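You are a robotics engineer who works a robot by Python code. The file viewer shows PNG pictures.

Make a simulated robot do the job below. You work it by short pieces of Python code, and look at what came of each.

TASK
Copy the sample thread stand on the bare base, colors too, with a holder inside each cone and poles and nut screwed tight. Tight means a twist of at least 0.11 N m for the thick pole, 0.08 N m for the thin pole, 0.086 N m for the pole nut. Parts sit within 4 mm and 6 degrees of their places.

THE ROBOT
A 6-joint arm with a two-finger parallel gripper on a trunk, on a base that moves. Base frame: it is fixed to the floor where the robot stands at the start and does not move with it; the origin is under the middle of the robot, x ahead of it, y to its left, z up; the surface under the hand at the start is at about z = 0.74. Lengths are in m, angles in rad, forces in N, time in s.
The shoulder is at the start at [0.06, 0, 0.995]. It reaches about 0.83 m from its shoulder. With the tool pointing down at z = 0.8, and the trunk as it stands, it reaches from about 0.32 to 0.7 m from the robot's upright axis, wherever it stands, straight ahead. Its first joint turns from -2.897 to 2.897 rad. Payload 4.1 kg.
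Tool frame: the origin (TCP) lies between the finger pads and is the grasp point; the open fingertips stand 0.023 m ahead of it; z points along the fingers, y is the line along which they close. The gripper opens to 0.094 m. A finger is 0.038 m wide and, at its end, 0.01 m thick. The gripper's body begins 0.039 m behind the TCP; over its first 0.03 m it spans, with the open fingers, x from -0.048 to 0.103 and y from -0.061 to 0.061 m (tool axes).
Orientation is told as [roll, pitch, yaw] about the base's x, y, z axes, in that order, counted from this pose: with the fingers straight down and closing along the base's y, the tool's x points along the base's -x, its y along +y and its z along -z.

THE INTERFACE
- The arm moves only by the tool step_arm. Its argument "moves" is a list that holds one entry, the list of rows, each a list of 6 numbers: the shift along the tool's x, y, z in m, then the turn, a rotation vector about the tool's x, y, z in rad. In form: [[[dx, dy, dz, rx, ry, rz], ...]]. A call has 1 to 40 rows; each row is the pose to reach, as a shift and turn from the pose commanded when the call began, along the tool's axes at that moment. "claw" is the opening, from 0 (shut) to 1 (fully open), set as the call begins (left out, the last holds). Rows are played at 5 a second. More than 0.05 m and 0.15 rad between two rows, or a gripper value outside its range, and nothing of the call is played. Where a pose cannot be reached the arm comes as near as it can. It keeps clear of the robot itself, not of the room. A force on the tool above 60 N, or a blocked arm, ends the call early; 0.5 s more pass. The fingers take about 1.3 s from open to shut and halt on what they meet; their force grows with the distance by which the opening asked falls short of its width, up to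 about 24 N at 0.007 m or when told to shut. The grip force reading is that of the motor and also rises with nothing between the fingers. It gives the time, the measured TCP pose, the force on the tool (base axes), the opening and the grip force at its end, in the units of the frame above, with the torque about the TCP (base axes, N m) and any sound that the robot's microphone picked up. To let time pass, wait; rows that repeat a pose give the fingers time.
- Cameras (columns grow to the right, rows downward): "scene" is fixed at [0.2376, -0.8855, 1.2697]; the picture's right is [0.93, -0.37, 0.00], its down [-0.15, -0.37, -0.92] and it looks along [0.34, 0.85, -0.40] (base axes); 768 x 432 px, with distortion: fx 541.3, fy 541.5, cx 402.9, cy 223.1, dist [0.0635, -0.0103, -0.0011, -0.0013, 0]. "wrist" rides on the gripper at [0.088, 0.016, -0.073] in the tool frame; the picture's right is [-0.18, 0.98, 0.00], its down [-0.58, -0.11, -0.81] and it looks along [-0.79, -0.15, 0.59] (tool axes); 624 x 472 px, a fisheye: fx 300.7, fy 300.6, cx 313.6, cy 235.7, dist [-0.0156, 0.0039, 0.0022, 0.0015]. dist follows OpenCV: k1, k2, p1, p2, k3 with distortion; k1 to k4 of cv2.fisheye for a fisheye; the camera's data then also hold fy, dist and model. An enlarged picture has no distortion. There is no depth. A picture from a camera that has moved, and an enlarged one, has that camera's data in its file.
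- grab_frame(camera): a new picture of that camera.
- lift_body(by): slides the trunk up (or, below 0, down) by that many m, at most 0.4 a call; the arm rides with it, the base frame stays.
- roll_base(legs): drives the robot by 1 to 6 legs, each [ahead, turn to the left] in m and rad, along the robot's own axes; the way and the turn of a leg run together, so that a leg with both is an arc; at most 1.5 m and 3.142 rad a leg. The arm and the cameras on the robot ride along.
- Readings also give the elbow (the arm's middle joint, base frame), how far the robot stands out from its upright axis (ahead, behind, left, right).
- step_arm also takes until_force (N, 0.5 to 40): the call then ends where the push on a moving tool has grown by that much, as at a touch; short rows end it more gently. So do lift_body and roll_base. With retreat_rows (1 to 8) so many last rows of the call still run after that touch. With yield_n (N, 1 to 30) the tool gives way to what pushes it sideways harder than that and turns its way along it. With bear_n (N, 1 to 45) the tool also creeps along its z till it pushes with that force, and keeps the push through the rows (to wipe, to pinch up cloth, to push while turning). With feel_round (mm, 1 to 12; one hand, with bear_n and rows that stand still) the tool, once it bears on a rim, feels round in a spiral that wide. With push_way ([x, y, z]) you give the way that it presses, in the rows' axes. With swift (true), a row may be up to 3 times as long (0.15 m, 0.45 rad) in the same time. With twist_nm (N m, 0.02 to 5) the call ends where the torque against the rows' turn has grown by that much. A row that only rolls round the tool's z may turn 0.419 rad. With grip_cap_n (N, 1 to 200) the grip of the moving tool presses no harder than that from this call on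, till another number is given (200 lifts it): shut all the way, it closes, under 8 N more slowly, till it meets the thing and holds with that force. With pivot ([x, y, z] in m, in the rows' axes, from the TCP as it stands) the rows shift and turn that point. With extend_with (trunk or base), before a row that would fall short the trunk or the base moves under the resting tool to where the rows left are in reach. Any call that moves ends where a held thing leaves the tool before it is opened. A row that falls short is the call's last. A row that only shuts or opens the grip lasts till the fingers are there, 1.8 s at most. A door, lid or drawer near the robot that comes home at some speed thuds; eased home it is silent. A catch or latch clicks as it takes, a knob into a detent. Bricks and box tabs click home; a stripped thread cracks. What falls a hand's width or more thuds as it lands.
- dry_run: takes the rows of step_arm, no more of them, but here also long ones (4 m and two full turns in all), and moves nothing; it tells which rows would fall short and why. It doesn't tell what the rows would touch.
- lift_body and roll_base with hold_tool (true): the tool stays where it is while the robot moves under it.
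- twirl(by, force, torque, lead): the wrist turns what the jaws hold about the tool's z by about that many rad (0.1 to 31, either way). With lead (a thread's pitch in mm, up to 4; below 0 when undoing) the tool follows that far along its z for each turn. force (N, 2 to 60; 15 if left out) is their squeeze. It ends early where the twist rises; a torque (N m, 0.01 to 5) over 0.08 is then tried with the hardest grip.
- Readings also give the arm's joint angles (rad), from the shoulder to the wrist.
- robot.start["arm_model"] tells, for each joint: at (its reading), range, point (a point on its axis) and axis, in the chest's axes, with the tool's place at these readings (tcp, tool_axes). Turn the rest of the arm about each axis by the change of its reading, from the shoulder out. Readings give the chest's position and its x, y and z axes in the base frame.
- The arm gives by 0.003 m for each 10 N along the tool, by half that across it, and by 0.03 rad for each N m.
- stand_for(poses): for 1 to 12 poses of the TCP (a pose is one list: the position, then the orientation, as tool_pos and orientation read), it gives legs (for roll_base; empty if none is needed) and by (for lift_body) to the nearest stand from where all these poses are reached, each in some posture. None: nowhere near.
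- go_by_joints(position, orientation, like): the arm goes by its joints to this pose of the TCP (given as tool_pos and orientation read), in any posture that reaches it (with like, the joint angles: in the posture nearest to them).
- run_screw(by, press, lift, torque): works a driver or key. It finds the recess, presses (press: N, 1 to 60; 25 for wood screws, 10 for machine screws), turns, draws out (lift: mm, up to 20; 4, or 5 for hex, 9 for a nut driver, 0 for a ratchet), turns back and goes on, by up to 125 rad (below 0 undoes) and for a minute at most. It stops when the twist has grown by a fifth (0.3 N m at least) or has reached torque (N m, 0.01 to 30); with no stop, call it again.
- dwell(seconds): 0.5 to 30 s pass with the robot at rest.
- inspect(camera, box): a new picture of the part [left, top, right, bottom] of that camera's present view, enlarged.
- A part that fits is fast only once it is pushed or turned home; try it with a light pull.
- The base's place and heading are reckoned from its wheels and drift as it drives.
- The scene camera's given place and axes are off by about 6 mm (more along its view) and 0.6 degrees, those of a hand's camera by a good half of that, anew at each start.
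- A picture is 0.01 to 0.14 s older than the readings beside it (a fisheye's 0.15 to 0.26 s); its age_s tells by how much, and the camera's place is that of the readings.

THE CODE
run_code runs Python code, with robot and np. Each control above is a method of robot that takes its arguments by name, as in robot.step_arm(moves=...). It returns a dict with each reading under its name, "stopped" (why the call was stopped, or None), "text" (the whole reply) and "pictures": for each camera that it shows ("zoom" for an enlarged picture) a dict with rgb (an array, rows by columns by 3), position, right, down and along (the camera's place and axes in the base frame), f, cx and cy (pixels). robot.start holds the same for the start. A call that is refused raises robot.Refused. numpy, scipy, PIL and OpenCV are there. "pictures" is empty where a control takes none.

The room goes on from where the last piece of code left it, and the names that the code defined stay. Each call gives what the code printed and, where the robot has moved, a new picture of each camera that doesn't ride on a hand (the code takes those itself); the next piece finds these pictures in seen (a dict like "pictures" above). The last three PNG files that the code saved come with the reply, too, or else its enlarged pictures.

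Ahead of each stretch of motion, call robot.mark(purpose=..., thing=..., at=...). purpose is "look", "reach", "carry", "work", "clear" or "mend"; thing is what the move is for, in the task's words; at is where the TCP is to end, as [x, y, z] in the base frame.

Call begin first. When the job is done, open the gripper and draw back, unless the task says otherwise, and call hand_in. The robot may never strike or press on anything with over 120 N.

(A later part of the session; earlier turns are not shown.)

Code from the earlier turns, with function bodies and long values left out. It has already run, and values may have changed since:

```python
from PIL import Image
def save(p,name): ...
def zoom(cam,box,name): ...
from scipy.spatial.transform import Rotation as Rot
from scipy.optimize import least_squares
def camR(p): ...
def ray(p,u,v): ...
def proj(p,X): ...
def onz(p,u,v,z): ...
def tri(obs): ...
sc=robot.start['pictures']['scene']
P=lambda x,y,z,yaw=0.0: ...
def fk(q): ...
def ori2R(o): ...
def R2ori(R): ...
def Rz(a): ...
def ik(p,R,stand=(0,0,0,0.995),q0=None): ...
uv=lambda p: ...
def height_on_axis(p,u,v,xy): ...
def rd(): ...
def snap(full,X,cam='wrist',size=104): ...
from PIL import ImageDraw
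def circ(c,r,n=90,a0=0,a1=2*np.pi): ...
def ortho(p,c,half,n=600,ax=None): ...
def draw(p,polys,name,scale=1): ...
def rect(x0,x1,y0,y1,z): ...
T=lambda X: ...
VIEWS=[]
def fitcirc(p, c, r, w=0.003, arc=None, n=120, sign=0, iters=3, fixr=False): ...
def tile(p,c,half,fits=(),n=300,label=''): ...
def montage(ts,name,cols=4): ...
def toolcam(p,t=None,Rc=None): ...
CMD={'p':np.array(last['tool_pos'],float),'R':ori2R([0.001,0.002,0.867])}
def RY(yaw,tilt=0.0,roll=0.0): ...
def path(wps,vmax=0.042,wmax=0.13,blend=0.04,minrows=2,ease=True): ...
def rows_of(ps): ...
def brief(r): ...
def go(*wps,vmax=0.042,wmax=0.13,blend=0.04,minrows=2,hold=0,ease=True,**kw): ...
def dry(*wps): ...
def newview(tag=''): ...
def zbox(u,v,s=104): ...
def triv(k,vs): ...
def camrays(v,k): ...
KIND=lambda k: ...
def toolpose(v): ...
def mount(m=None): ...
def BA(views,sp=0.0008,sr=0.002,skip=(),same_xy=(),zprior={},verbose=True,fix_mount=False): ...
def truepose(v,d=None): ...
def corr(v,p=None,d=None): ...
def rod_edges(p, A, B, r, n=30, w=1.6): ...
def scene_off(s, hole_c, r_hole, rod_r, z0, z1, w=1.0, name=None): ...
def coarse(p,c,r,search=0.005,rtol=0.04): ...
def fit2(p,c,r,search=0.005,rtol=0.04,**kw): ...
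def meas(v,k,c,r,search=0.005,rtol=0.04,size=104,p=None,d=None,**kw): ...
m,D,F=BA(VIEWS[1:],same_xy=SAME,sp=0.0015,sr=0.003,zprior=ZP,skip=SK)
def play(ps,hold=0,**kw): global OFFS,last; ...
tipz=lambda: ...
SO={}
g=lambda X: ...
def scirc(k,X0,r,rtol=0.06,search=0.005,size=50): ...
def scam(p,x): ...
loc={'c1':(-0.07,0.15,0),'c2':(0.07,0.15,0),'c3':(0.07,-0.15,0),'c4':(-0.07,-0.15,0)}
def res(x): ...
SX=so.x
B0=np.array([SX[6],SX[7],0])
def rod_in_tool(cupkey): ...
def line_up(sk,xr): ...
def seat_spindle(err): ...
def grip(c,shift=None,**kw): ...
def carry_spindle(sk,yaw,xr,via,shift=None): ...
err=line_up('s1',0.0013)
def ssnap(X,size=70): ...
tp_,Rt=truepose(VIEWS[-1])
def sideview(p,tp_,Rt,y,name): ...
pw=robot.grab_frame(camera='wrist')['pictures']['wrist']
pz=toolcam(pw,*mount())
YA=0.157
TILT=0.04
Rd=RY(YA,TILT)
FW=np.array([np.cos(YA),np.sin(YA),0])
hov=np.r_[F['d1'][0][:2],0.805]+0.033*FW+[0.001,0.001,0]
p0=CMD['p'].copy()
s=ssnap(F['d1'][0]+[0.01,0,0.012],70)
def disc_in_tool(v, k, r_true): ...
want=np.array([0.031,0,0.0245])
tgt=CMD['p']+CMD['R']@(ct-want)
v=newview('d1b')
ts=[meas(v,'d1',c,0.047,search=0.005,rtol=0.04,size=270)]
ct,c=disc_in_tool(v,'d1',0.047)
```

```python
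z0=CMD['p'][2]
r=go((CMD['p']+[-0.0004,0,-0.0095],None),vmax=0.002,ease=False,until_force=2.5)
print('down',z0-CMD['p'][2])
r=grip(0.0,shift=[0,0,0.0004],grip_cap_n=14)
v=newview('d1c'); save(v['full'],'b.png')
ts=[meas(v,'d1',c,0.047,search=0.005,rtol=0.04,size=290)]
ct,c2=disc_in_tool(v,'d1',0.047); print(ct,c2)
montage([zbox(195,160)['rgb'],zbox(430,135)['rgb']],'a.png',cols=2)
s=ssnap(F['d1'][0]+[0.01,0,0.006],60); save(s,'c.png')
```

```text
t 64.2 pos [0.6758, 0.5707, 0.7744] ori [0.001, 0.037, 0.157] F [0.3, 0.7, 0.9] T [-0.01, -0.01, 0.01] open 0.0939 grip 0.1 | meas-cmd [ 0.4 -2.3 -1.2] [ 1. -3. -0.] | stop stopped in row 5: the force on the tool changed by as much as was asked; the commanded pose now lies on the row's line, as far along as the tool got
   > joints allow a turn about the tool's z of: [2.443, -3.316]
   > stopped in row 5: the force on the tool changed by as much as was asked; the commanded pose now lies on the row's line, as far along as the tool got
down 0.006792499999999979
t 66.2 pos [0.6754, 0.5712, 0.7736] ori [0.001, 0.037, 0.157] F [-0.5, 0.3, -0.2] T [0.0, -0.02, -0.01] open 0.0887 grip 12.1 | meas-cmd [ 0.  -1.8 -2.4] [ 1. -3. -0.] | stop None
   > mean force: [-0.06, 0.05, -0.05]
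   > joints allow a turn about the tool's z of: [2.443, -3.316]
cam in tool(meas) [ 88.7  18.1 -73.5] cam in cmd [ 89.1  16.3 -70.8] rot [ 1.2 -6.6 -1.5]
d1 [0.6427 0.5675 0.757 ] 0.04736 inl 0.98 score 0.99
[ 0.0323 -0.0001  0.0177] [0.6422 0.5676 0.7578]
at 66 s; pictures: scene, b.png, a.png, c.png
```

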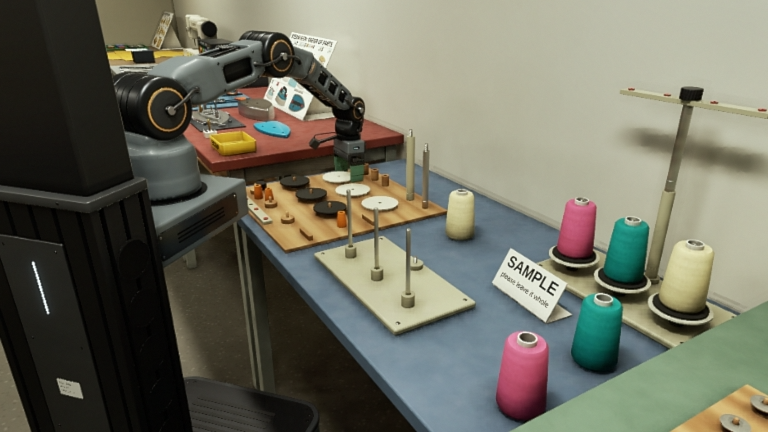

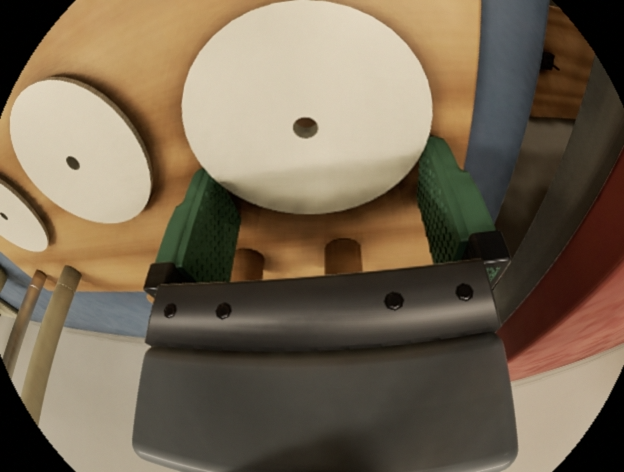

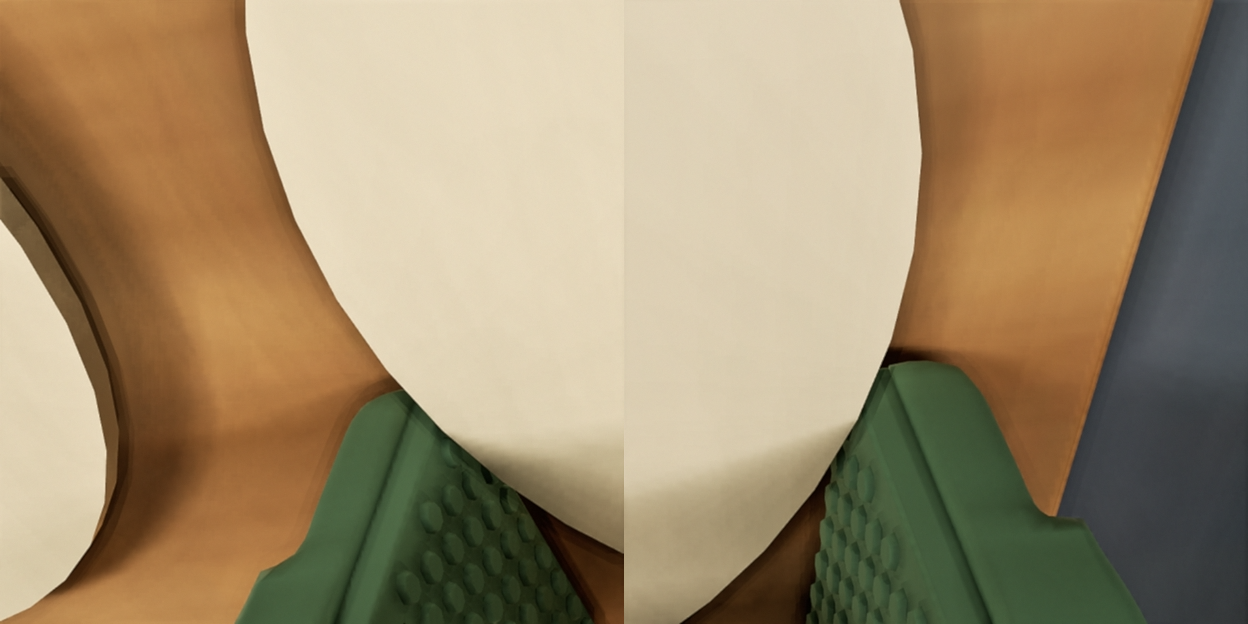

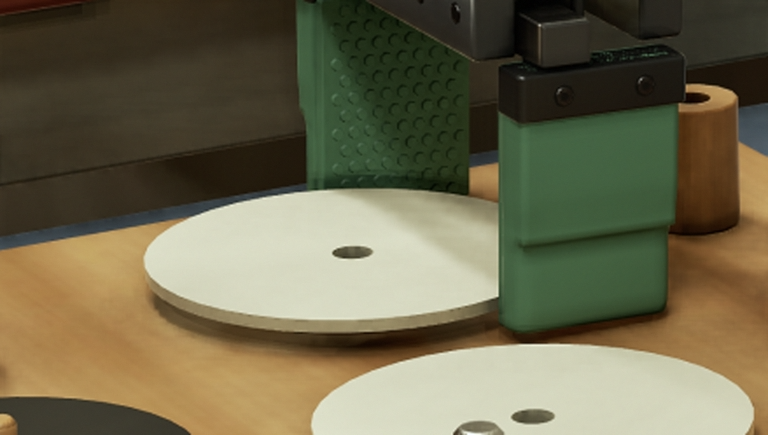

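```python
def held_disc(r_true,c0,size=290,name=None,n0=None,w0=0.003):
    # pose of a held disc's top rim in the tool frame
    t_,Rc_=mount(); fullp=toolcam(VIEWS[-1]['full'],t_,Rc_); q=proj(fullp,np.array(c0))[0]
    p=toolcam(zbox(q[0],q[1]-15,size),t_,Rc_); c=np.array(c0,float); tilt=np.array([0.,-TILT]) if n0 is None else np.array(n0)
    for w in (w0,0.0015,0.0007):
        Rl=Rot.from_rotvec([tilt[0],tilt[1],0]).as_matrix()   # disc frame
        pl=dict(p); pl['position']=Rl.T@(p['position']-c)
        for k in ('right','down','along'): pl[k]=Rl.T@p[k]
        f=fitcirc(pl,[0,0,0],r_true,w=w,iters=1,fixr=True); Dv=(f['E']@Rl.T+c)-t_
        def res(x):
            n=Rot.from_rotvec([x[3],x[4],0]).apply([0,0,1]); X=t_+Dv*(((x[:3]-t_)@n)/(Dv@n))[:,None]
            return np.linalg.norm(X-x[:3],axis=1)-r_true
        s=least_squares(res,np.r_[c,tilt],loss='cauchy',f_scale=1.5e-4,x_scale=[1e-3]*3+[1e-2]*2); c=s.x[:3]; tilt=s.x[3:]
    print('disc in tool',c,'tilt',tilt,'inl',np.mean(np.abs(s.fun)<2e-4).round(2))
    if name: draw(p,[c+circ([0,0,0],r_true)@Rot.from_rotvec([*tilt,0]).as_matrix().T],name)
    return c,tilt
held_disc(0.047,ct)
robot.mark(purpose='carry',thing='dish',at=(F['s3'][0]+0.033*FW+[0,0,0.04]).tolist())
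go((CMD['p']+[0,0,0.02],None),vmax=0.01,hold=1)
dc,dt=held_disc(0.047,ct,name='a.png')
```

```text
disc in tool [ 0.0323 -0.0001  0.0177] tilt [-0.0001 -0.0317] inl 0.97
t 67.7 pos [0.674, 0.5708, 0.7937] ori [0.001, 0.037, 0.157] F [0.2, 0.0, -0.8] T [0.02, 0.0, 0.0] open 0.0887 grip 12.8 | meas-cmd [-1.4 -2.2 -2.3] [ 1. -3. -0.] | stop None
   > joints allow a turn about the tool's z of: [2.443, -3.316]
disc in tool [ 0.0323 -0.0001  0.0177] tilt [-0.     -0.0308] inl 0.97
at 68 s; pictures: scene, a.png
```

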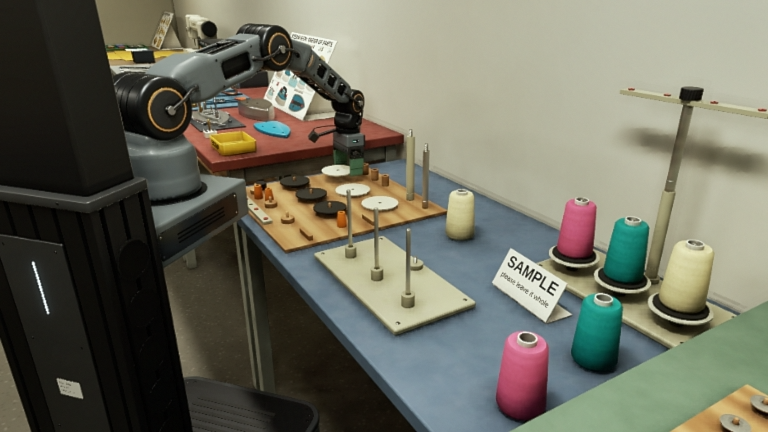

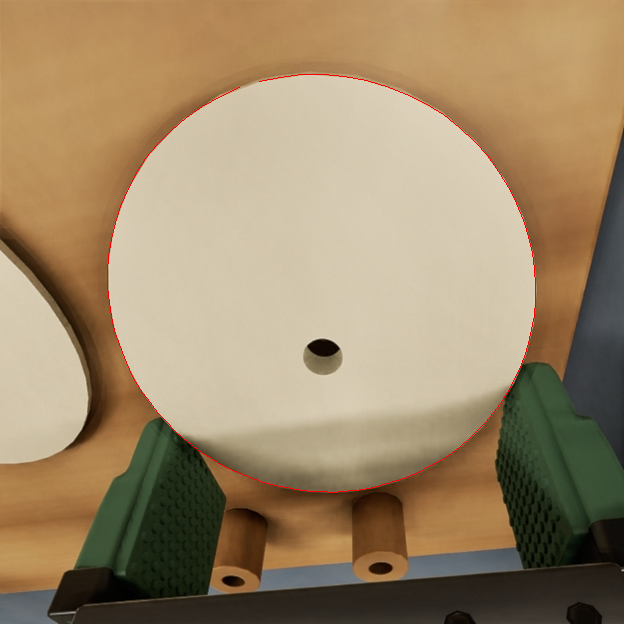

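```python
LF=np.array([-np.sin(YA),np.cos(YA),0]); ZT=0.8972
def over(sk,ctool,z,R):   # TCP that puts the held centre above the socket at height z
    return np.r_[F[sk][0][:2],z]-R@ctool+[0.0018,0.0012,0.001]
h3=over('s3',dc,0.925,Rd); p0=CMD['p'].copy()
go((p0+[-0.01,-0.02,0.07],None),([0.60,0.30,0.95],None),(h3+0.08*LF+[0,0,0.003],None),hold=1,blend=0.08)
v=newview('c_d1'); save(v['full'],'b.png')
dc,dt=held_disc(0.047,dc)
ts=[meas(v,'t3',np.r_[F['s3'][0][:2],ZT],0.0029,search=0.004,rtol=0.1),meas(v,'t1',np.r_[F['s1'][0][:2],ZT],0.0029,search=0.004,rtol=0.1),meas(v,'s3',F['s3'][0],0.0119),meas(v,'s1',F['s1'][0],0.0119),meas(v,'boss',F['boss'][0],0.0158),meas(v,'c4',F['c4'][0],0.0039)]
montage(ts,'a.png',cols=6)
```

```text
t 71.9 pos [0.5713, -0.0612, 0.9434] ori [0.0, 0.038, 0.156] F [0.3, 0.0, -0.8] T [0.0, -0.03, -0.03] open 0.0887 grip 12.2 | meas-cmd [-5.4 -2.5 -2. ] [ 0. -2. -1.] | stop None
   > joints allow a turn about the tool's z of: [3.665, -2.269]
cam in tool(meas) [ 86.1  18.8 -71.4] cam in cmd [ 91.9  17.2 -69. ] rot [-1.3 -3.9 -2.6]
disc in tool [ 0.0322 -0.0001  0.0176] tilt [ 0.001  -0.0285] inl 0.92
t3 [ 0.5551 -0.1449  0.8972] 0.00272 inl 0.74 score 0.85
t1 [0.521  0.0705 0.8972] 0.00282 inl 0.76 score 0.69
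s3 [ 0.5507 -0.1469  0.7738] 0.01261 inl 0.43 score 0.13
s1 [0.5212 0.0716 0.7738] 0.01167 inl 0.83 score 0.78
boss [ 0.624  -0.0242  0.7612] 0.01585 inl 0.51 score 0.1
c4 [ 0.517  -0.1916  0.7523] 0.00394 inl 0.77 score 0.96
at 72 s; pictures: scene, b.png, a.png
```

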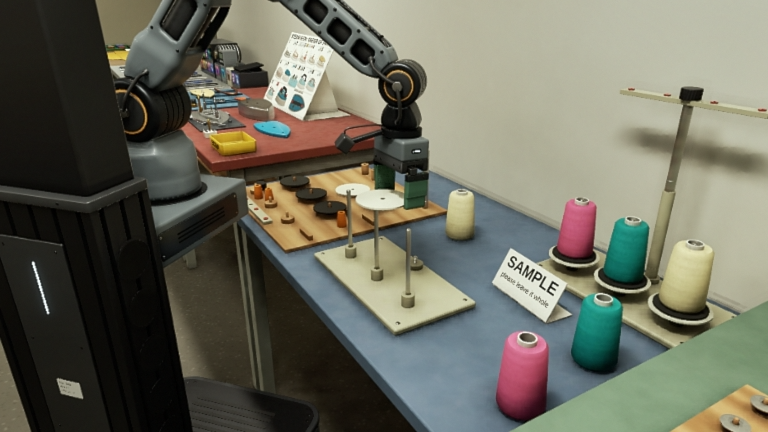

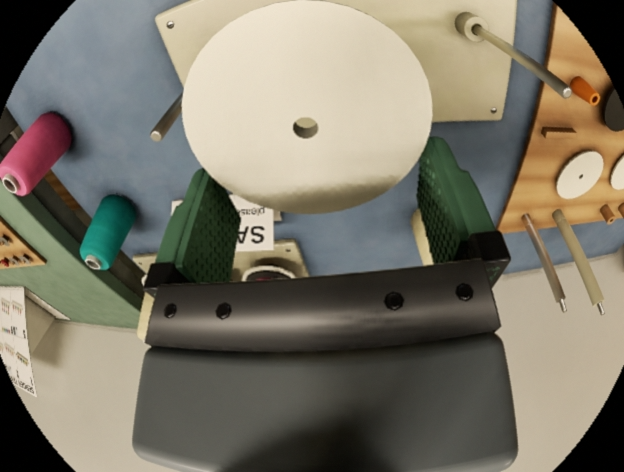

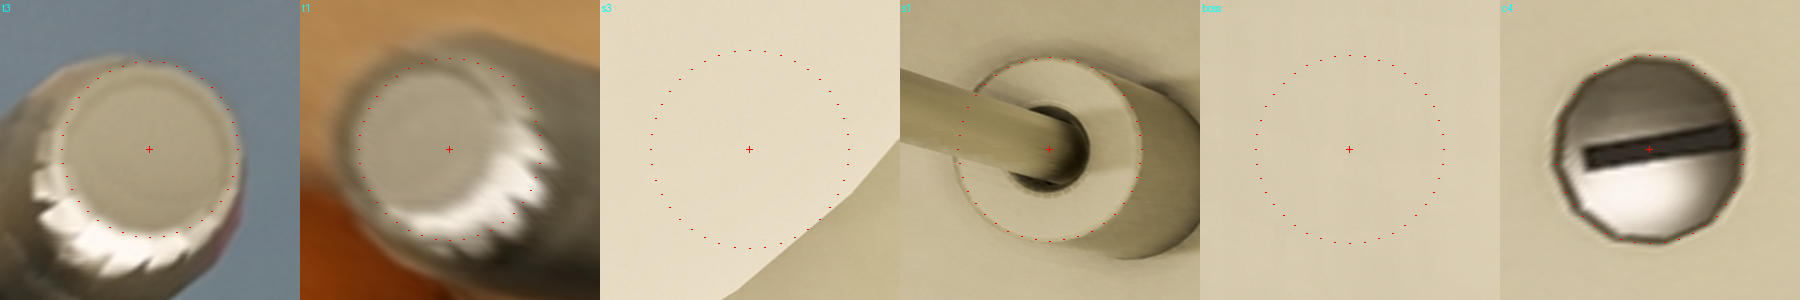

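```python
for k in ('s3','boss'): v['m'].pop(k)
def pnp(v,keys,sp=0.002,sr=0.003,sig=0.0003):
    # pose correction of one view from features whose places are known
    b,Rb=toolpose(v); t,Rc=mount(); ob=[]
    for k in keys:
        f=v['m'][k]; cam=f['cam']; d=camR(cam)@(f['c']-cam['position']); ob.append((k,d/np.linalg.norm(d)))
    def res(x):
        R=Rot.from_rotvec(x[3:]).as_matrix()@Rb; o=b+x[:3]+R@t; out=[x[:3]/sp,x[3:]/sr]
        for k,d in ob: out.append(np.cross(F[k][0]-o,R@Rc.T@d)/(sig*(2 if k[0]=='t' else 1)))
        return np.concatenate(out)
    s=least_squares(res,np.zeros(6),x_scale=1e-3); print('pnp',(s.x*1000).round(1),'cost',round(s.cost,1)); return s.x
def reproj(v,k,d,z):
    f=v['m'][k]; cam=f['cam']; dd=camR(cam)@(f['c']-cam['position']); c2=corr(v,d=d); W=camR(c2).T@dd; o=c2['position']; return o+W*(z-o[2])/W[2]
for i in (1,2,3): F['t%d'%i]=(np.r_[F['s%d'%i][0][:2],ZT],0.0028)
F['c1']=(B0+Rz(SX[8])@np.array(loc['c1'])+[0,0,0.7523],0.0039)
meas(v,'c2',F['c2'][0],0.0039)
d=pnp(v,['s1','c4','c2','t1','t3']); T3=reproj(v,'t3',d,ZT); print(T3,reproj(v,'t1',d,ZT))
tp_,Rt=truepose(v,d); hole=tp_+Rt@dc; print('hole',hole,'true-cmd',tp_-CMD['p'])
tgt=CMD['p']+(T3+[0,0,0.008+0.007]-hole); print(tgt)
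go((tgt+[0,0.01,0.004],None),(tgt,None),hold=1,vmax=0.03,blend=0.02)
v=newview('h_d1'); save(v['full'],'b.png')
ts=[meas(v,k,F[k][0],F[k][1],search=0.004,rtol=0.08) for k in ('t2','s2','c4','c2','s1')]
montage(ts,'a.png',cols=5)
s=ssnap(F['t3'][0],90); save(s,'c.png')
```

```text
c2 [0.6089 0.126  0.7523] 0.00378 inl 0.79 score 0.95
pnp [-0.8  1.7  1.6 -0.2 -0.4  1.1] cost 1.5
[ 0.5554 -0.1444  0.8972] [0.5205 0.0737 0.8972]
hole [ 0.5397 -0.0622  0.927 ] true-cmd [-0.0046  0.0016 -0.0019]
[ 0.5924 -0.1408  0.9306]
t 73.6 pos [0.5894, -0.1425, 0.9282] ori [-0.002, 0.038, 0.156] F [-0.3, 0.2, -0.5] T [-0.01, 0.0, 0.0] open 0.0887 grip 11.7 | meas-cmd [-3.  -1.7 -2.4] [-2. -2. -1.] | stop None
   > joints allow a turn about the tool's z of: [3.84, -2.094]
cam in tool(meas) [ 87.4  18.4 -73.5] cam in cmd [ 90.7  17.5 -70.8] rot [-0.9 -3.2 -1.9]
t2 [ 0.539  -0.0328  0.8972] 0.00327 inl 0.65 score 0.71
s2 [ 0.5386 -0.0329  0.7738] 0.01179 inl 0.82 score 0.78
c4 [ 0.5175 -0.1886  0.7523] 0.00397 inl 1.0 score 0.45
c2 [0.6092 0.1308 0.7523] 0.00395 inl 0.49 score 0.85
s1 [0.5212 0.0763 0.7738] 0.01183 inl 0.69 score 0.71
at 74 s; pictures: scene, b.png, a.png, c.png
```

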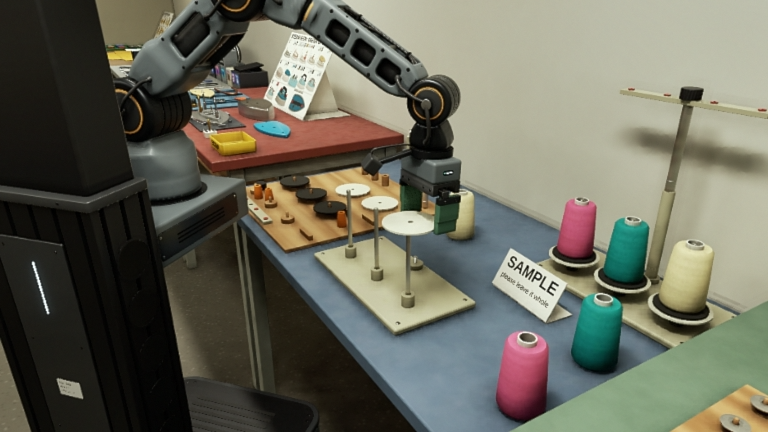

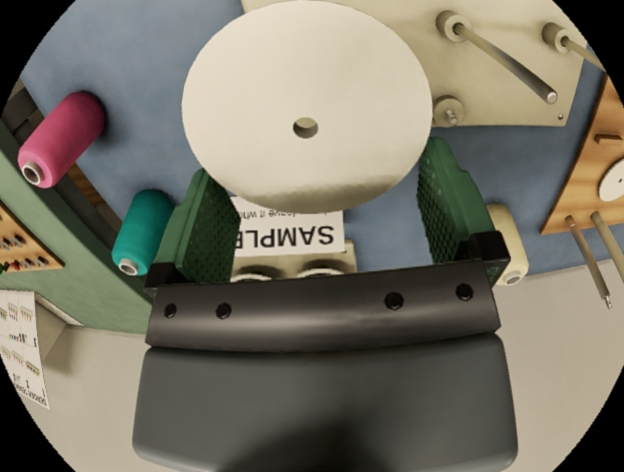

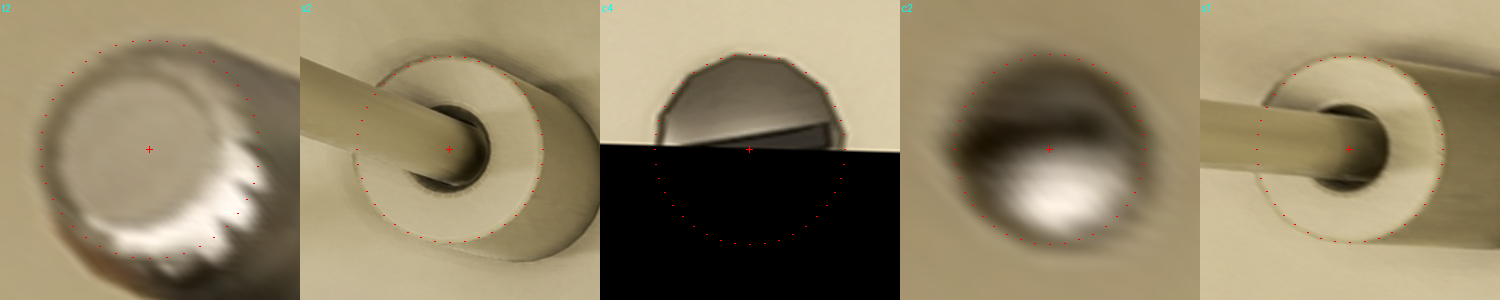

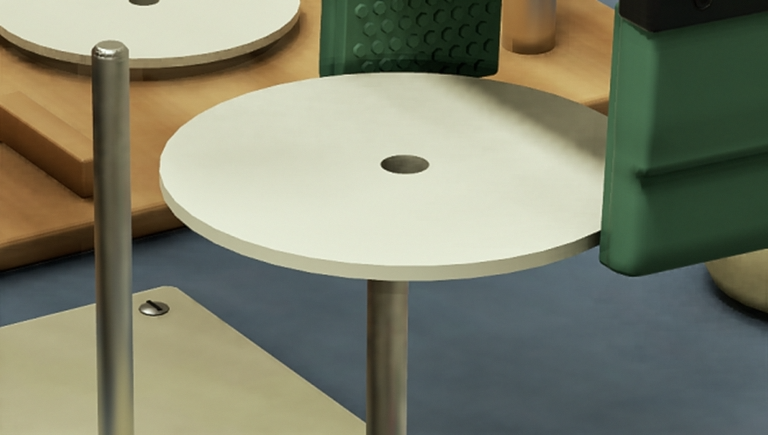

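```python
def scene_lat(s,hole_guess,r_hole,axis_xy,z0,z1,rod_r=0.004,search=0.006,name=None):
    # sideways offset, in the scene view, of a held round thing from an upright rod
    f=fit2(s,hole_guess,r_hole,search=search,rtol=0.06)
    e=rod_edges(s,np.r_[axis_xy[:2],z0],np.r_[axis_xy[:2],z1],rod_r,w=1.2)
    ro=e['off'].mean(); o=(f['c']-np.r_[axis_xy[:2],f['c'][2]])@e['n']-ro
    print('scene: held',f['c'],round(f['r'],4),'score',round(float(f['score']),2),'rod off',e['off'],e['rad'],'n',e['n'],'=> lateral',round(o,4))
    if name: draw(s,e['pts']+[circ(f['c'],f['r'],60)],name)
    return e['n'],o
d=pnp(v,['s1','s2','c4','c2','t2']); tp_,Rt=truepose(v,d); hole=tp_+Rt@dc; print('hole',hole,'hole-tip',hole-T3,'true-cmd',tp_-CMD['p'])
n1,o1=scene_lat(s,hole,0.0047,F['s3'][0],0.865,0.883,name='a.png'); print('pnp lateral',(hole-T3)@n1)
```

```text
pnp [-1.1 -2.2  0.2 -0.6 -1.4 -0.5] cost 1.5
hole [ 0.5563 -0.1477  0.9125] hole-tip [ 0.0009 -0.0033  0.0153] true-cmd [-0.0037 -0.0017 -0.0016]
scene: held [ 0.5553 -0.1498  0.9125] 0.0046 score 0.98 rod off [0.0002 0.0003] [0.004 0.004] n [-0.9151  0.4033  0.    ] => lateral -0.003
pnp lateral -0.002134691182246743
at 74 s; pictures: a.png
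```

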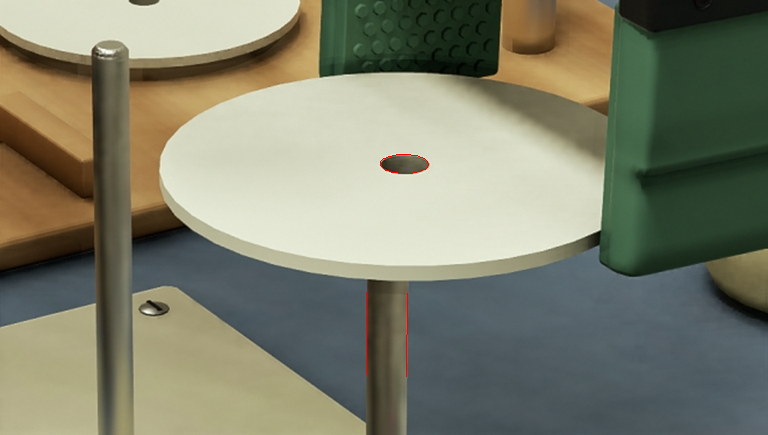

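```python
def hover_check(sk,keys,ctool,r_hole=0.0047,zr=(0.865,0.883)):
    v=newview('h'+sk); ts=[meas(v,k,F[k][0],F[k][1],search=0.004,rtol=0.08) for k in keys]; montage(ts,'a.png',cols=len(ts))
    good=[k for k in keys if v['m'][k] is not None and v['m'][k]['score']>0.42]
    d=pnp(v,good); tp_,Rt=truepose(v,d); hole=tp_+Rt@ctool; e=hole-F['t'+sk[1]][0]; print('hole-tip',e,'true-cmd',tp_-CMD['p'])
    s=ssnap(F['t'+sk[1]][0],90); n1,o1=scene_lat(s,hole,r_hole,F[sk][0],*zr,name='c.png'); print('pnp lateral',e@n1)
    err=e[:2]+0.7*(o1-e@n1)*n1[:2]; print('err',err); return err,e[2]
go((CMD['p']+[-0.0017,0.0035,-0.004],None),hold=2)
err,gap=hover_check('s3',['t2','s2','c4','c2','s1'],dc)
```

```text
t 74.4 pos [0.5898, -0.1397, 0.9241] ori [-0.002, 0.038, 0.156] F [0.6, 0.3, -0.4] T [-0.02, -0.01, 0.0] open 0.0887 grip 12.3 | meas-cmd [-0.9 -2.4 -2.5] [-2. -2. -1.] | stop None
   > mean force: [0.14, -0.03, -0.77]
   > joints allow a turn about the tool's z of: [3.84, -2.094]
cam in tool(meas) [ 89.2  19.3 -74.1] cam in cmd [ 90.5  17.3 -71.4] rot [-2.1 -2.  -1. ]
t2 [ 0.5385 -0.0314  0.8972] 0.00325 inl 0.71 score 0.66
s2 [ 0.5382 -0.032   0.7738] 0.01181 inl 0.78 score 0.77
c4 [ 0.5171 -0.1881  0.7523] 0.00397 inl 0.89 score 0.69
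c2 [0.609  0.1319 0.7523] 0.00378 inl 0.53 score 0.84
s1 [0.5207 0.0776 0.7738] 0.01199 inl 0.65 score 0.7
pnp [-0.5 -2.9 -0.5 -0.1 -1.1 -0.4] cost 1.8
hole-tip [ 0.0004 -0.0009  0.0111] true-cmd [-0.003  -0.0025 -0.0018]
scene: held [ 0.5539 -0.1471  0.9083] 0.0046 score 0.98 rod off [0.0002 0.0003] [0.004 0.004] n [-0.9151  0.4033  0.    ] => lateral -0.0006
pnp lateral -0.0007370722707883168
err [ 0.0003 -0.0009]
at 74 s; pictures: scene, a.png, c.png
```

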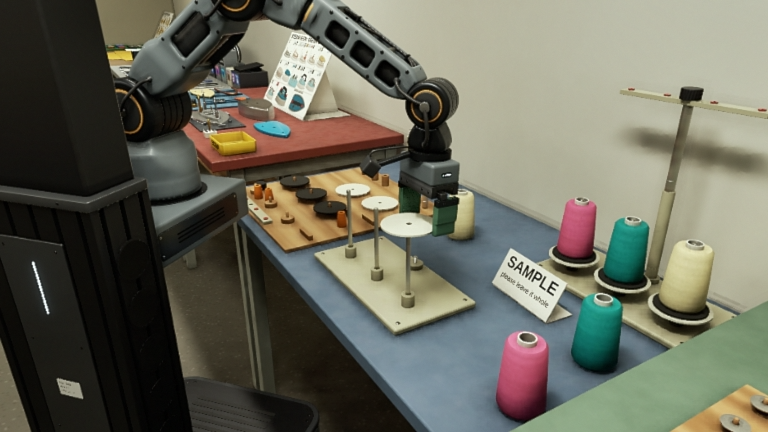

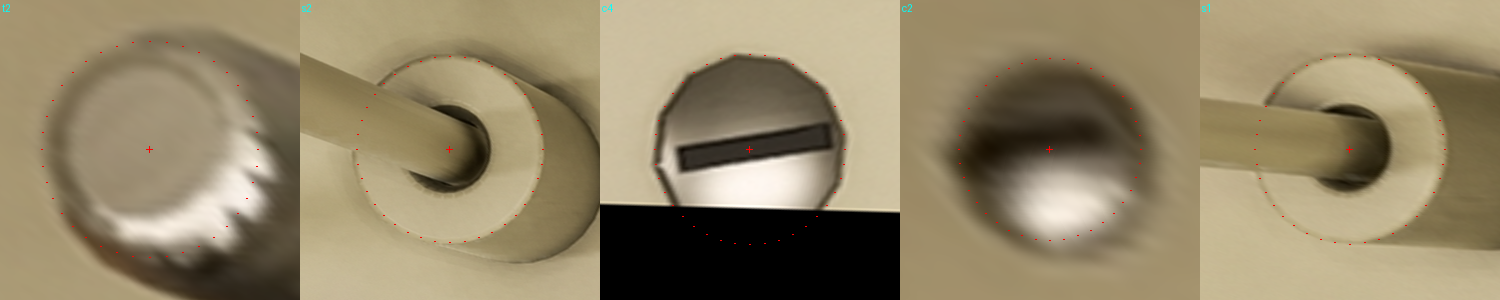

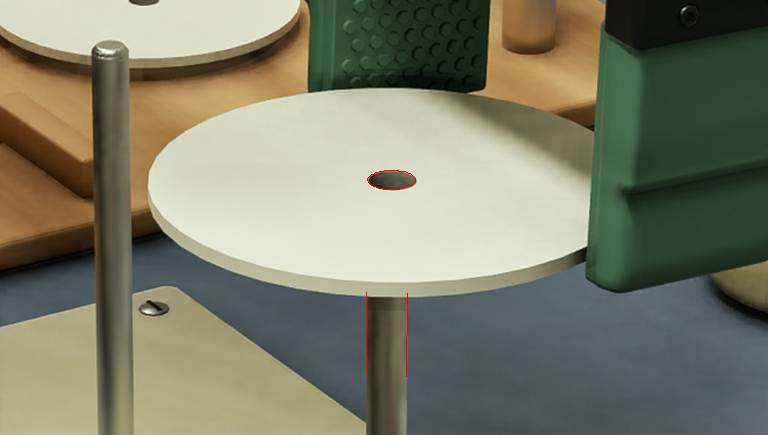

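```python
p0=CMD['p']-np.r_[err,0]
go((p0+[0,0,-0.002],None),(p0+[0,0,-0.022],None),vmax=0.004,blend=0.001,ease=False,until_force=2.0,hold=1)
dc2,dt2=held_disc(0.047,dc,name='a.png')
```

```text
t 76.0 pos [0.5892, -0.1389, 0.9022] ori [-0.002, 0.038, 0.156] F [0.4, 0.3, -0.2] T [0.02, -0.01, -0.01] open 0.0887 grip 12.0 | meas-cmd [-1.2 -2.4 -2.4] [-2. -2. -1.] | stop None
   > joints allow a turn about the tool's z of: [3.84, -2.094]
disc in tool [ 0.0322 -0.0001  0.0176] tilt [ 0.0014 -0.0288] inl 0.95
at 76 s; pictures: scene, a.png
```

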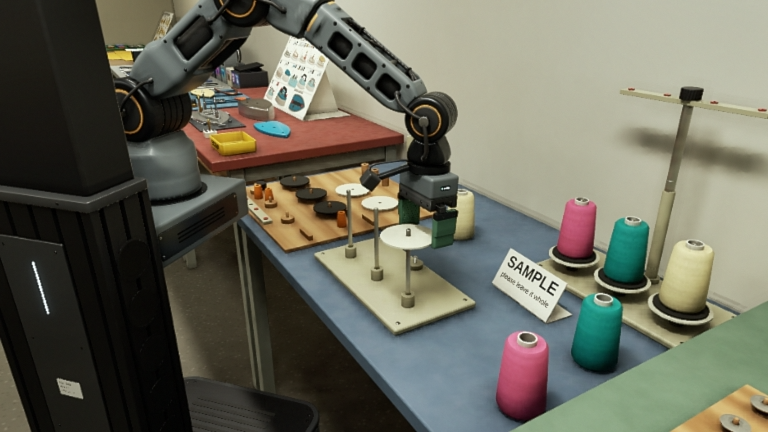

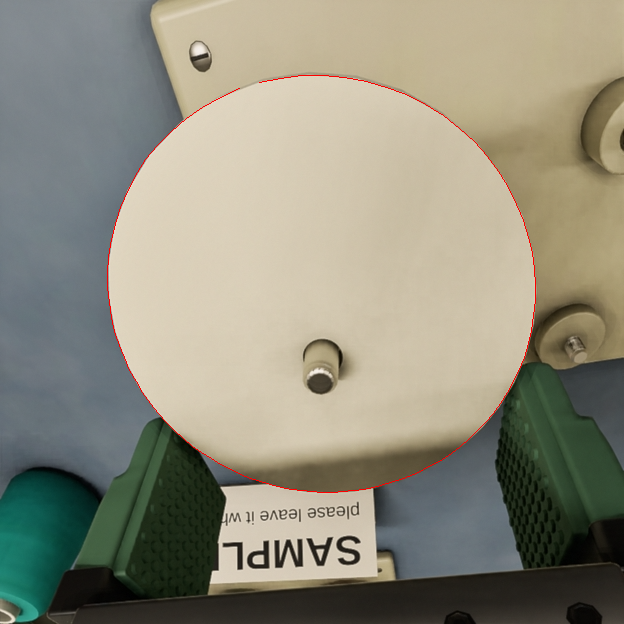

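```python
robot.mark(purpose='carry',thing='dish',at=(CMD['p']+[0,0,-0.092]).tolist())
go((CMD['p']+[0,0,-0.092],None),vmax=0.005,ease=False,until_force=3.0,hold=1)
dc2,dt2=held_disc(0.047,dc,name='a.png')
s=ssnap(F['s3'][0]+[0.01,0,0.06],200); save(s,'c.png')
```

```text
t 80.2 pos [0.5892, -0.1379, 0.8093] ori [-0.002, 0.038, 0.156] F [-0.3, 0.0, -0.4] T [-0.02, -0.02, -0.02] open 0.0887 grip 12.1 | meas-cmd [-1.2 -1.4 -3.3] [-2. -2. -1.] | stop None
   > joints allow a turn about the tool's z of: [3.84, -2.094]
disc in tool [ 0.0322 -0.0001  0.0177] tilt [ 0.0015 -0.0313] inl 0.92
at 80 s; pictures: scene, a.png, c.png
```

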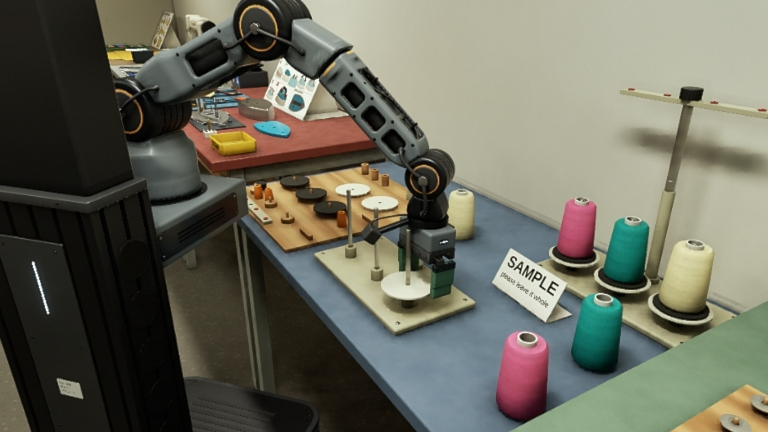

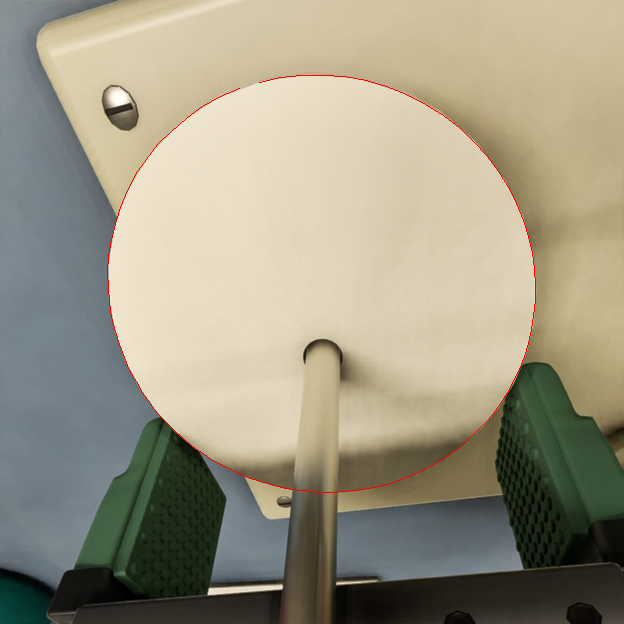

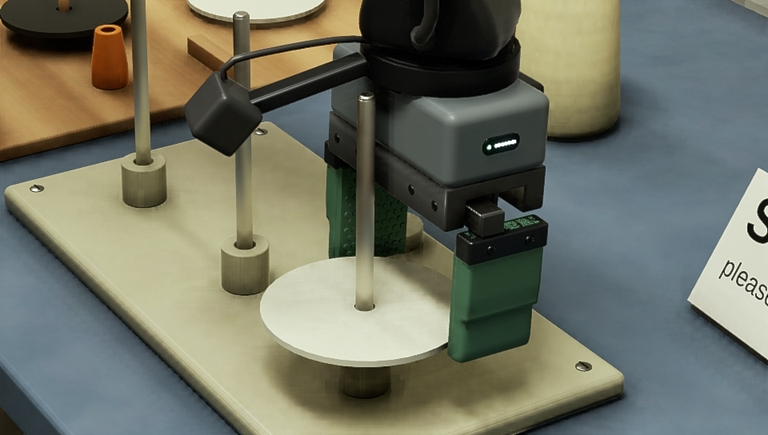

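```python
def release_up(thing):
    robot.mark(purpose='clear',thing=thing,at=(CMD['p']+[0,0,0.11]).tolist())
    grip(1.0)
def seq(*parts):
    keep=dict(CMD); out=[]
    for wps,kw in parts:
        a=path(wps,**kw); out+=a; CMD['p'],CMD['R']=a[-1]
    CMD.update(keep); return out
release_up('dish')
s=ssnap(F['s3'][0]+[0.01,0,0.01],90); save(s,'c.png')
p0=CMD['p'].copy()
go((p0+0.006*FW+[0,0,0.03],None),(p0+0.008*FW+[0,0,0.11],None))
F['d2']=(onz(scam(SO['d2'][0],SX),*SO['d2'][1],0.7565),0.047); print(F['d2'], onz(scam(SO['d1'][0],SX),*SO['d1'][1],0.7565))
hov=np.r_[F['d2'][0][:2],0.786]+0.0325*FW+[0.001,0.003,0]
robot.mark(purpose='reach',thing='dish',at=(hov-[0,0,0.01]).tolist())
go((p0+[0.01,0.06,0.135],None),([0.61,0.15,0.94],None),(hov+[-0.015,-0.04,0.07],None),(hov,None),hold=2,blend=0.06)
v=newview('d2'); save(v['full'],'b.png')
ts=[meas(v,'d2',F['d2'][0],0.047,search=0.008,rtol=0.04,size=270)]
ct,c=disc_in_tool(v,'d2',0.047); print(ct,c); montage(ts,'a.png',cols=1)
```

```text
t 80.8 pos [0.5891, -0.138, 0.8093] ori [-0.002, 0.038, 0.156] F [0.6, -0.8, 0.2] T [0.0, -0.01, 0.01] open 0.0939 grip 0.1 | meas-cmd [-1.3 -1.5 -3.3] [-2. -2. -1.] | stop None
   > mean force: [0.18, -0.17, -0.44]
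   > joints allow a turn about the tool's z of: [3.84, -2.094]
t 82.3 pos [0.5974, -0.137, 0.9201] ori [-0.002, 0.038, 0.156] F [0.0, -0.3, -0.2] T [0.02, 0.04, 0.04] open 0.0939 grip 0.1 | meas-cmd [-0.9 -1.8 -2.5] [-2. -2. -1.] | stop None
   > joints allow a turn about the tool's z of: [3.84, -2.094]
(array([0.6473, 0.4485, 0.7565]), 0.047) [0.643  0.5662 0.7565]
t 86.5 pos [0.6807, 0.4546, 0.7852] ori [-0.002, 0.038, 0.156] F [0.2, 0.2, 0.0] T [0.0, 0.0, 0.0] open 0.0939 grip 0.1 | meas-cmd [ 0.3 -2.  -0.8] [-2. -2. -1.] | stop None
   > mean force: [0.23, -0.08, -0.26]
   > joints allow a turn about the tool's z of: [2.618, -3.142]
cam in tool(meas) [ 88.3  19.3 -72.3] cam in cmd [ 88.5  17.5 -71.3] rot [-1.3 -4.  -2.1]
d2 [0.6476 0.4496 0.7565] 0.04742 inl 0.97 score 0.99
[ 0.0327 -0.0025  0.0284] [0.6471 0.4497 0.7574]
at 86 s; pictures: scene, c.png, b.png, a.png
```

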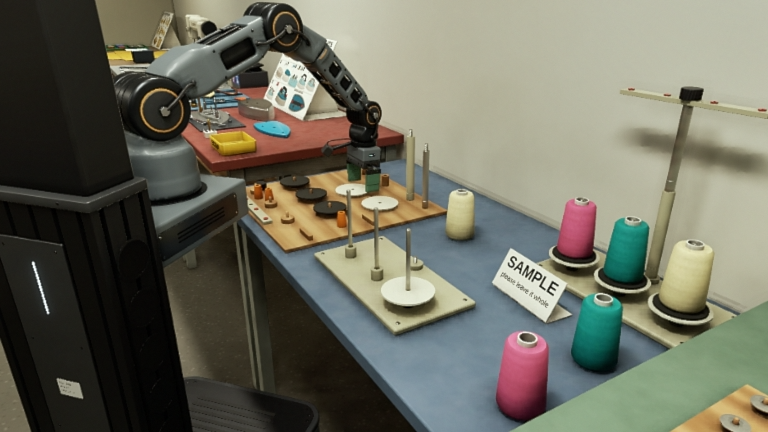

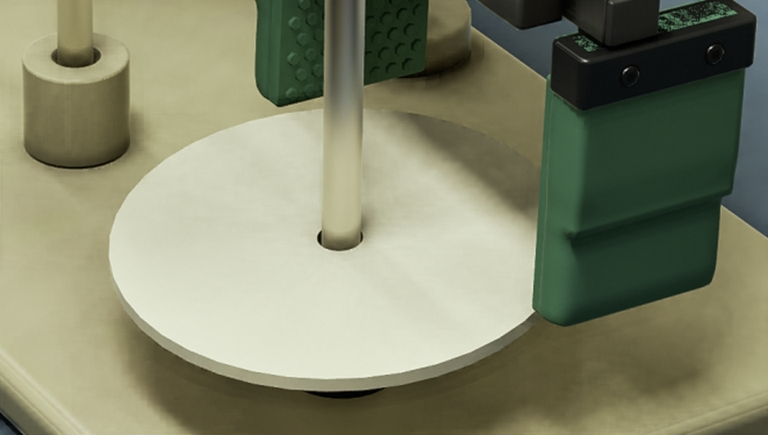

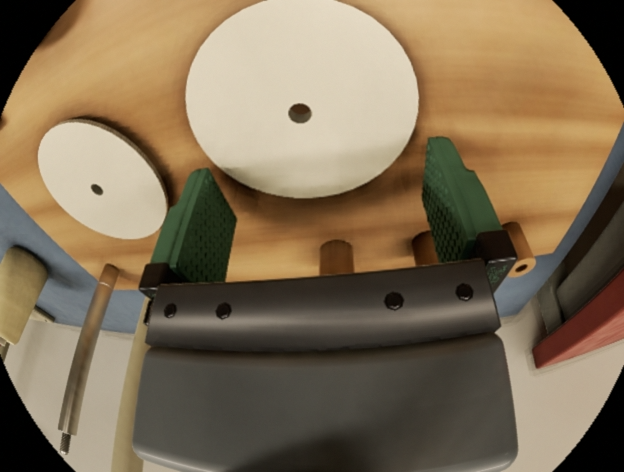

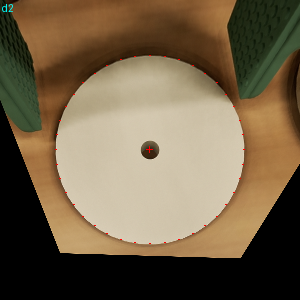

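```python
def centre_on(k,r_true,ct,c,want,size=270):
    go((CMD['p']+CMD['R']@(ct-np.array(want)),None),hold=2,vmax=0.02)
    v=newview(k+'b'); ts=[meas(v,k,c,r_true,search=0.005,rtol=0.04,size=size)]
    ct,c=disc_in_tool(v,k,r_true); print(ct,c); montage(ts,'a.png',cols=1); return ct,c
def pinch_dish(ct):
    assert abs(ct[1])<0.0012
    z0=CMD['p'][2]; lat=CMD['R']@np.array([ct[0]-0.0315,ct[1],0]); lat[2]=0
    r=go((CMD['p']+lat+[0,0,-0.002],None),(CMD['p']+lat+[0,0,-(ct[2]-0.0155)],None),vmax=0.002,ease=False,until_force=2.5,blend=0.0005)
    print('down',z0-CMD['p'][2]); assert z0-CMD['p'][2]>ct[2]-0.0200
    r=grip(0.0,shift=[0,0,0.0003],grip_cap_n=14)
    return held_disc(0.047,[0.032,0,0.0177],name='b.png')
ct,c=centre_on('d2',0.047,ct,c,[0.0315,0,0.0245])
dc,dt=pinch_dish(ct)
```

```text
t 87.3 pos [0.6789, 0.4522, 0.7818] ori [-0.002, 0.038, 0.156] F [-0.7, -0.9, 0.4] T [-0.01, -0.01, 0.01] open 0.0939 grip 0.0 | meas-cmd [-0.6 -1.7 -0.3] [-2. -2. -1.] | stop None
   > mean force: [0.08, -0.11, -0.2]
   > joints allow a turn about the tool's z of: [2.618, -3.142]
cam in tool(meas) [ 88.3  17.3 -71.9] cam in cmd [ 89.3  15.9 -71.4] rot [-1.7 -2.6  0.2]
d2 [0.6464 0.4489 0.7574] 0.04698 inl 1.0 score 0.99
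[0.0313 0.0008 0.0246] [0.6465 0.4489 0.7574]
t 89.0 pos [0.679, 0.4531, 0.7731] ori [0.0, 0.038, 0.156] F [-0.4, 0.0, 0.2] T [0.05, -0.01, -0.02] open 0.0939 grip 0.0 | meas-cmd [-0.5 -1.7 -1. ] [ 0. -2. -1.] | stop stopped in row 5: the force on the tool changed by as much as was asked; the commanded pose now lies on the row's line, as far along as the tool got
   > joints allow a turn about the tool's z of: [2.618, -3.142]
   > stopped in row 5: the force on the tool changed by as much as was asked; the commanded pose now lies on the row's line, as far along as the tool got
down 0.007953207803052642
t 91.2 pos [0.6789, 0.4532, 0.7731] ori [0.0, 0.038, 0.156] F [0.3, 0.3, 0.7] T [0.0, -0.02, 0.01] open 0.0848 grip 13.2 | meas-cmd [-0.6 -1.6 -1.3] [ 0. -2. -1.] | stop None
   > mean force: [0.08, 0.02, 0.4]
   > joints allow a turn about the tool's z of: [2.618, -3.142]
disc in tool [ 0.0308 -0.      0.0177] tilt [ 0.0015 -0.0334] inl 0.93
at 91 s; pictures: scene, a.png, b.png
```

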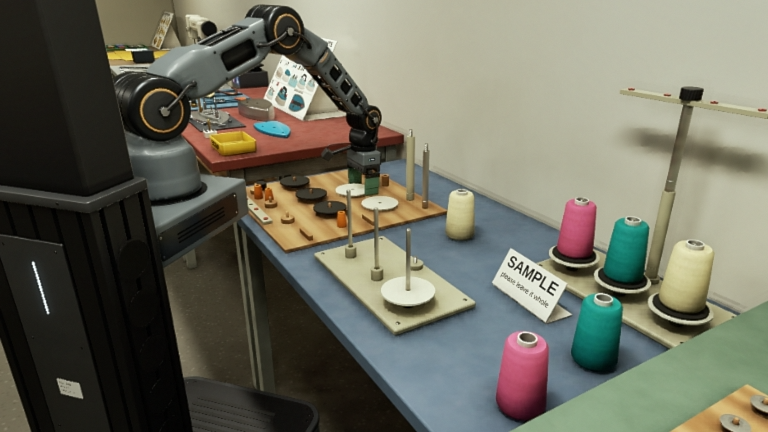

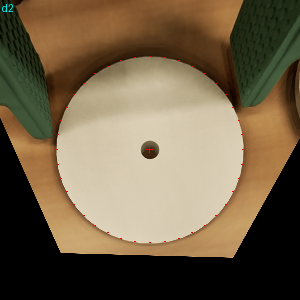

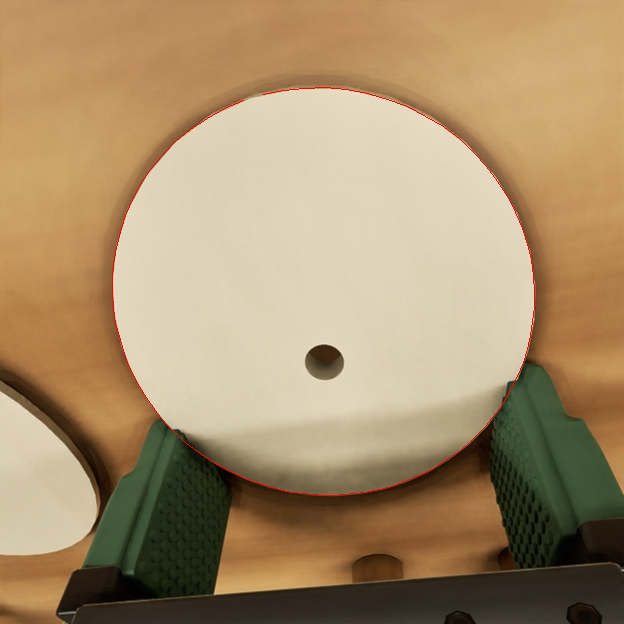

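```python
robot.mark(purpose='carry',thing='dish',at=(F['s2'][0]+0.033*FW+[0,0,0.04]).tolist())
go((CMD['p']+[0,0,0.025],None),vmax=0.012,hold=1)
dc,dt=held_disc(0.047,dc,name='a.png')
```

```text
t 92.6 pos [0.6795, 0.4541, 0.7988] ori [-0.001, 0.037, 0.155] F [0.3, 0.5, 0.2] T [0.02, -0.01, -0.01] open 0.0848 grip 13.0 | meas-cmd [-0.  -0.7 -0.6] [-1. -3. -2.] | stop None
   > joints allow a turn about the tool's z of: [2.618, -3.142]
disc in tool [0.0308 0.     0.0177] tilt [ 0.0018 -0.0323] inl 0.9
at 93 s; pictures: scene, a.png
```

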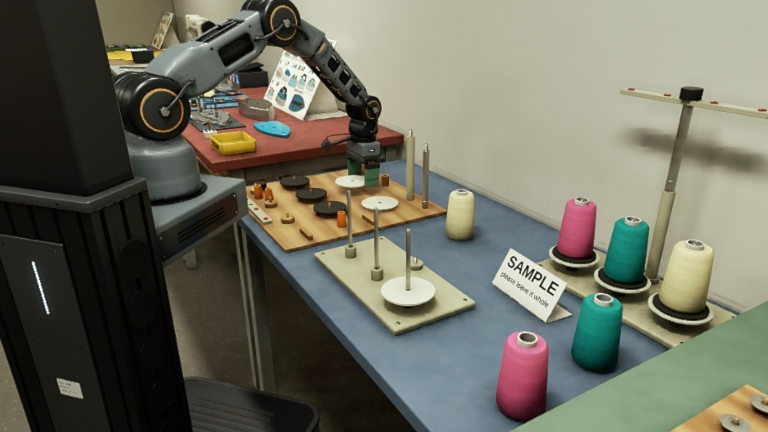

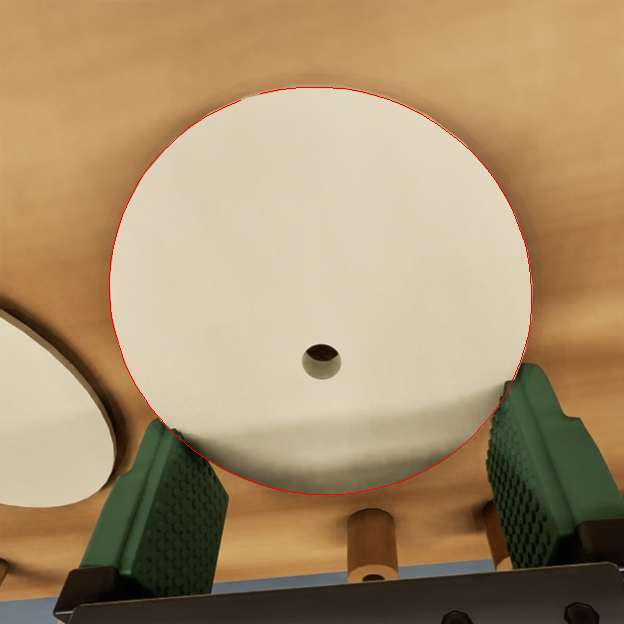

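```python
Rp=RY(YA,0.055)
def over(sk,ctool,z,R,off=(0.0025,0.002,0.0018)): return np.r_[F[sk][0][:2],z]-R@ctool+np.array(off)
h2=over('s2',dc,ZT+0.008+0.005,Rp); p0=CMD['p'].copy()
go((p0+[-0.01,-0.02,0.07],None),([0.585,0.25,0.948],Rp),(h2+[0,0.035,0.017],None),(h2,None),hold=2,blend=0.06)
dc,dt=held_disc(0.047,dc)
err,gap=hover_check('s2',['t1','t3','s1','c4','c2'],dc)
```

```text
t 96.2 pos [0.5715, -0.031, 0.9264] ori [-0.001, 0.053, 0.155] F [-0.4, -0.8, -0.7] T [-0.02, -0.05, 0.01] open 0.0848 grip 13.4 | meas-cmd [ 0.  -2.9 -1.6] [-1. -2. -2.] | stop None
   > mean force: [-0.08, -0.28, -0.87]
   > joints allow a turn about the tool's z of: [3.665, -2.269]
disc in tool [ 0.0307 -0.      0.0178] tilt [ 0.0011 -0.0331] inl 0.91
cam in tool(meas) [ 90.8  17.5 -73.7] cam in cmd [ 91.2  14.9 -71.9] rot [ 2.4 -5.1 -0.3]
t1 [0.5216 0.0737 0.8972] 0.00288 inl 0.78 score 0.68
t3 [ 0.5567 -0.1454  0.8972] 0.00281 inl 0.78 score 0.87
s1 [0.5216 0.074  0.7738] 0.01178 inl 0.79 score 0.78
c4 [ 0.5181 -0.1913  0.7523] 0.0038 inl 0.81 score 0.95
c2 [0.6099 0.129  0.7523] 0.00382 inl 0.89 score 0.96
pnp [-1.   0.4 -0.5 -1.1  0.3 -1.4] cost 0.9
hole-tip [-0.001   0.0008  0.0136] true-cmd [-0.0037 -0.0013 -0.001 ]
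scene: held [ 0.5362 -0.0379  0.9108] 0.0046 score 0.98 rod off [-0.0001 -0.    ] [0.0039 0.004 ] n [-0.9395  0.3425  0.    ] => lateral 0.0005
pnp lateral 0.0012172145053178296
err [-0.0006  0.0006]
at 96 s; pictures: scene, a.png, c.png
```

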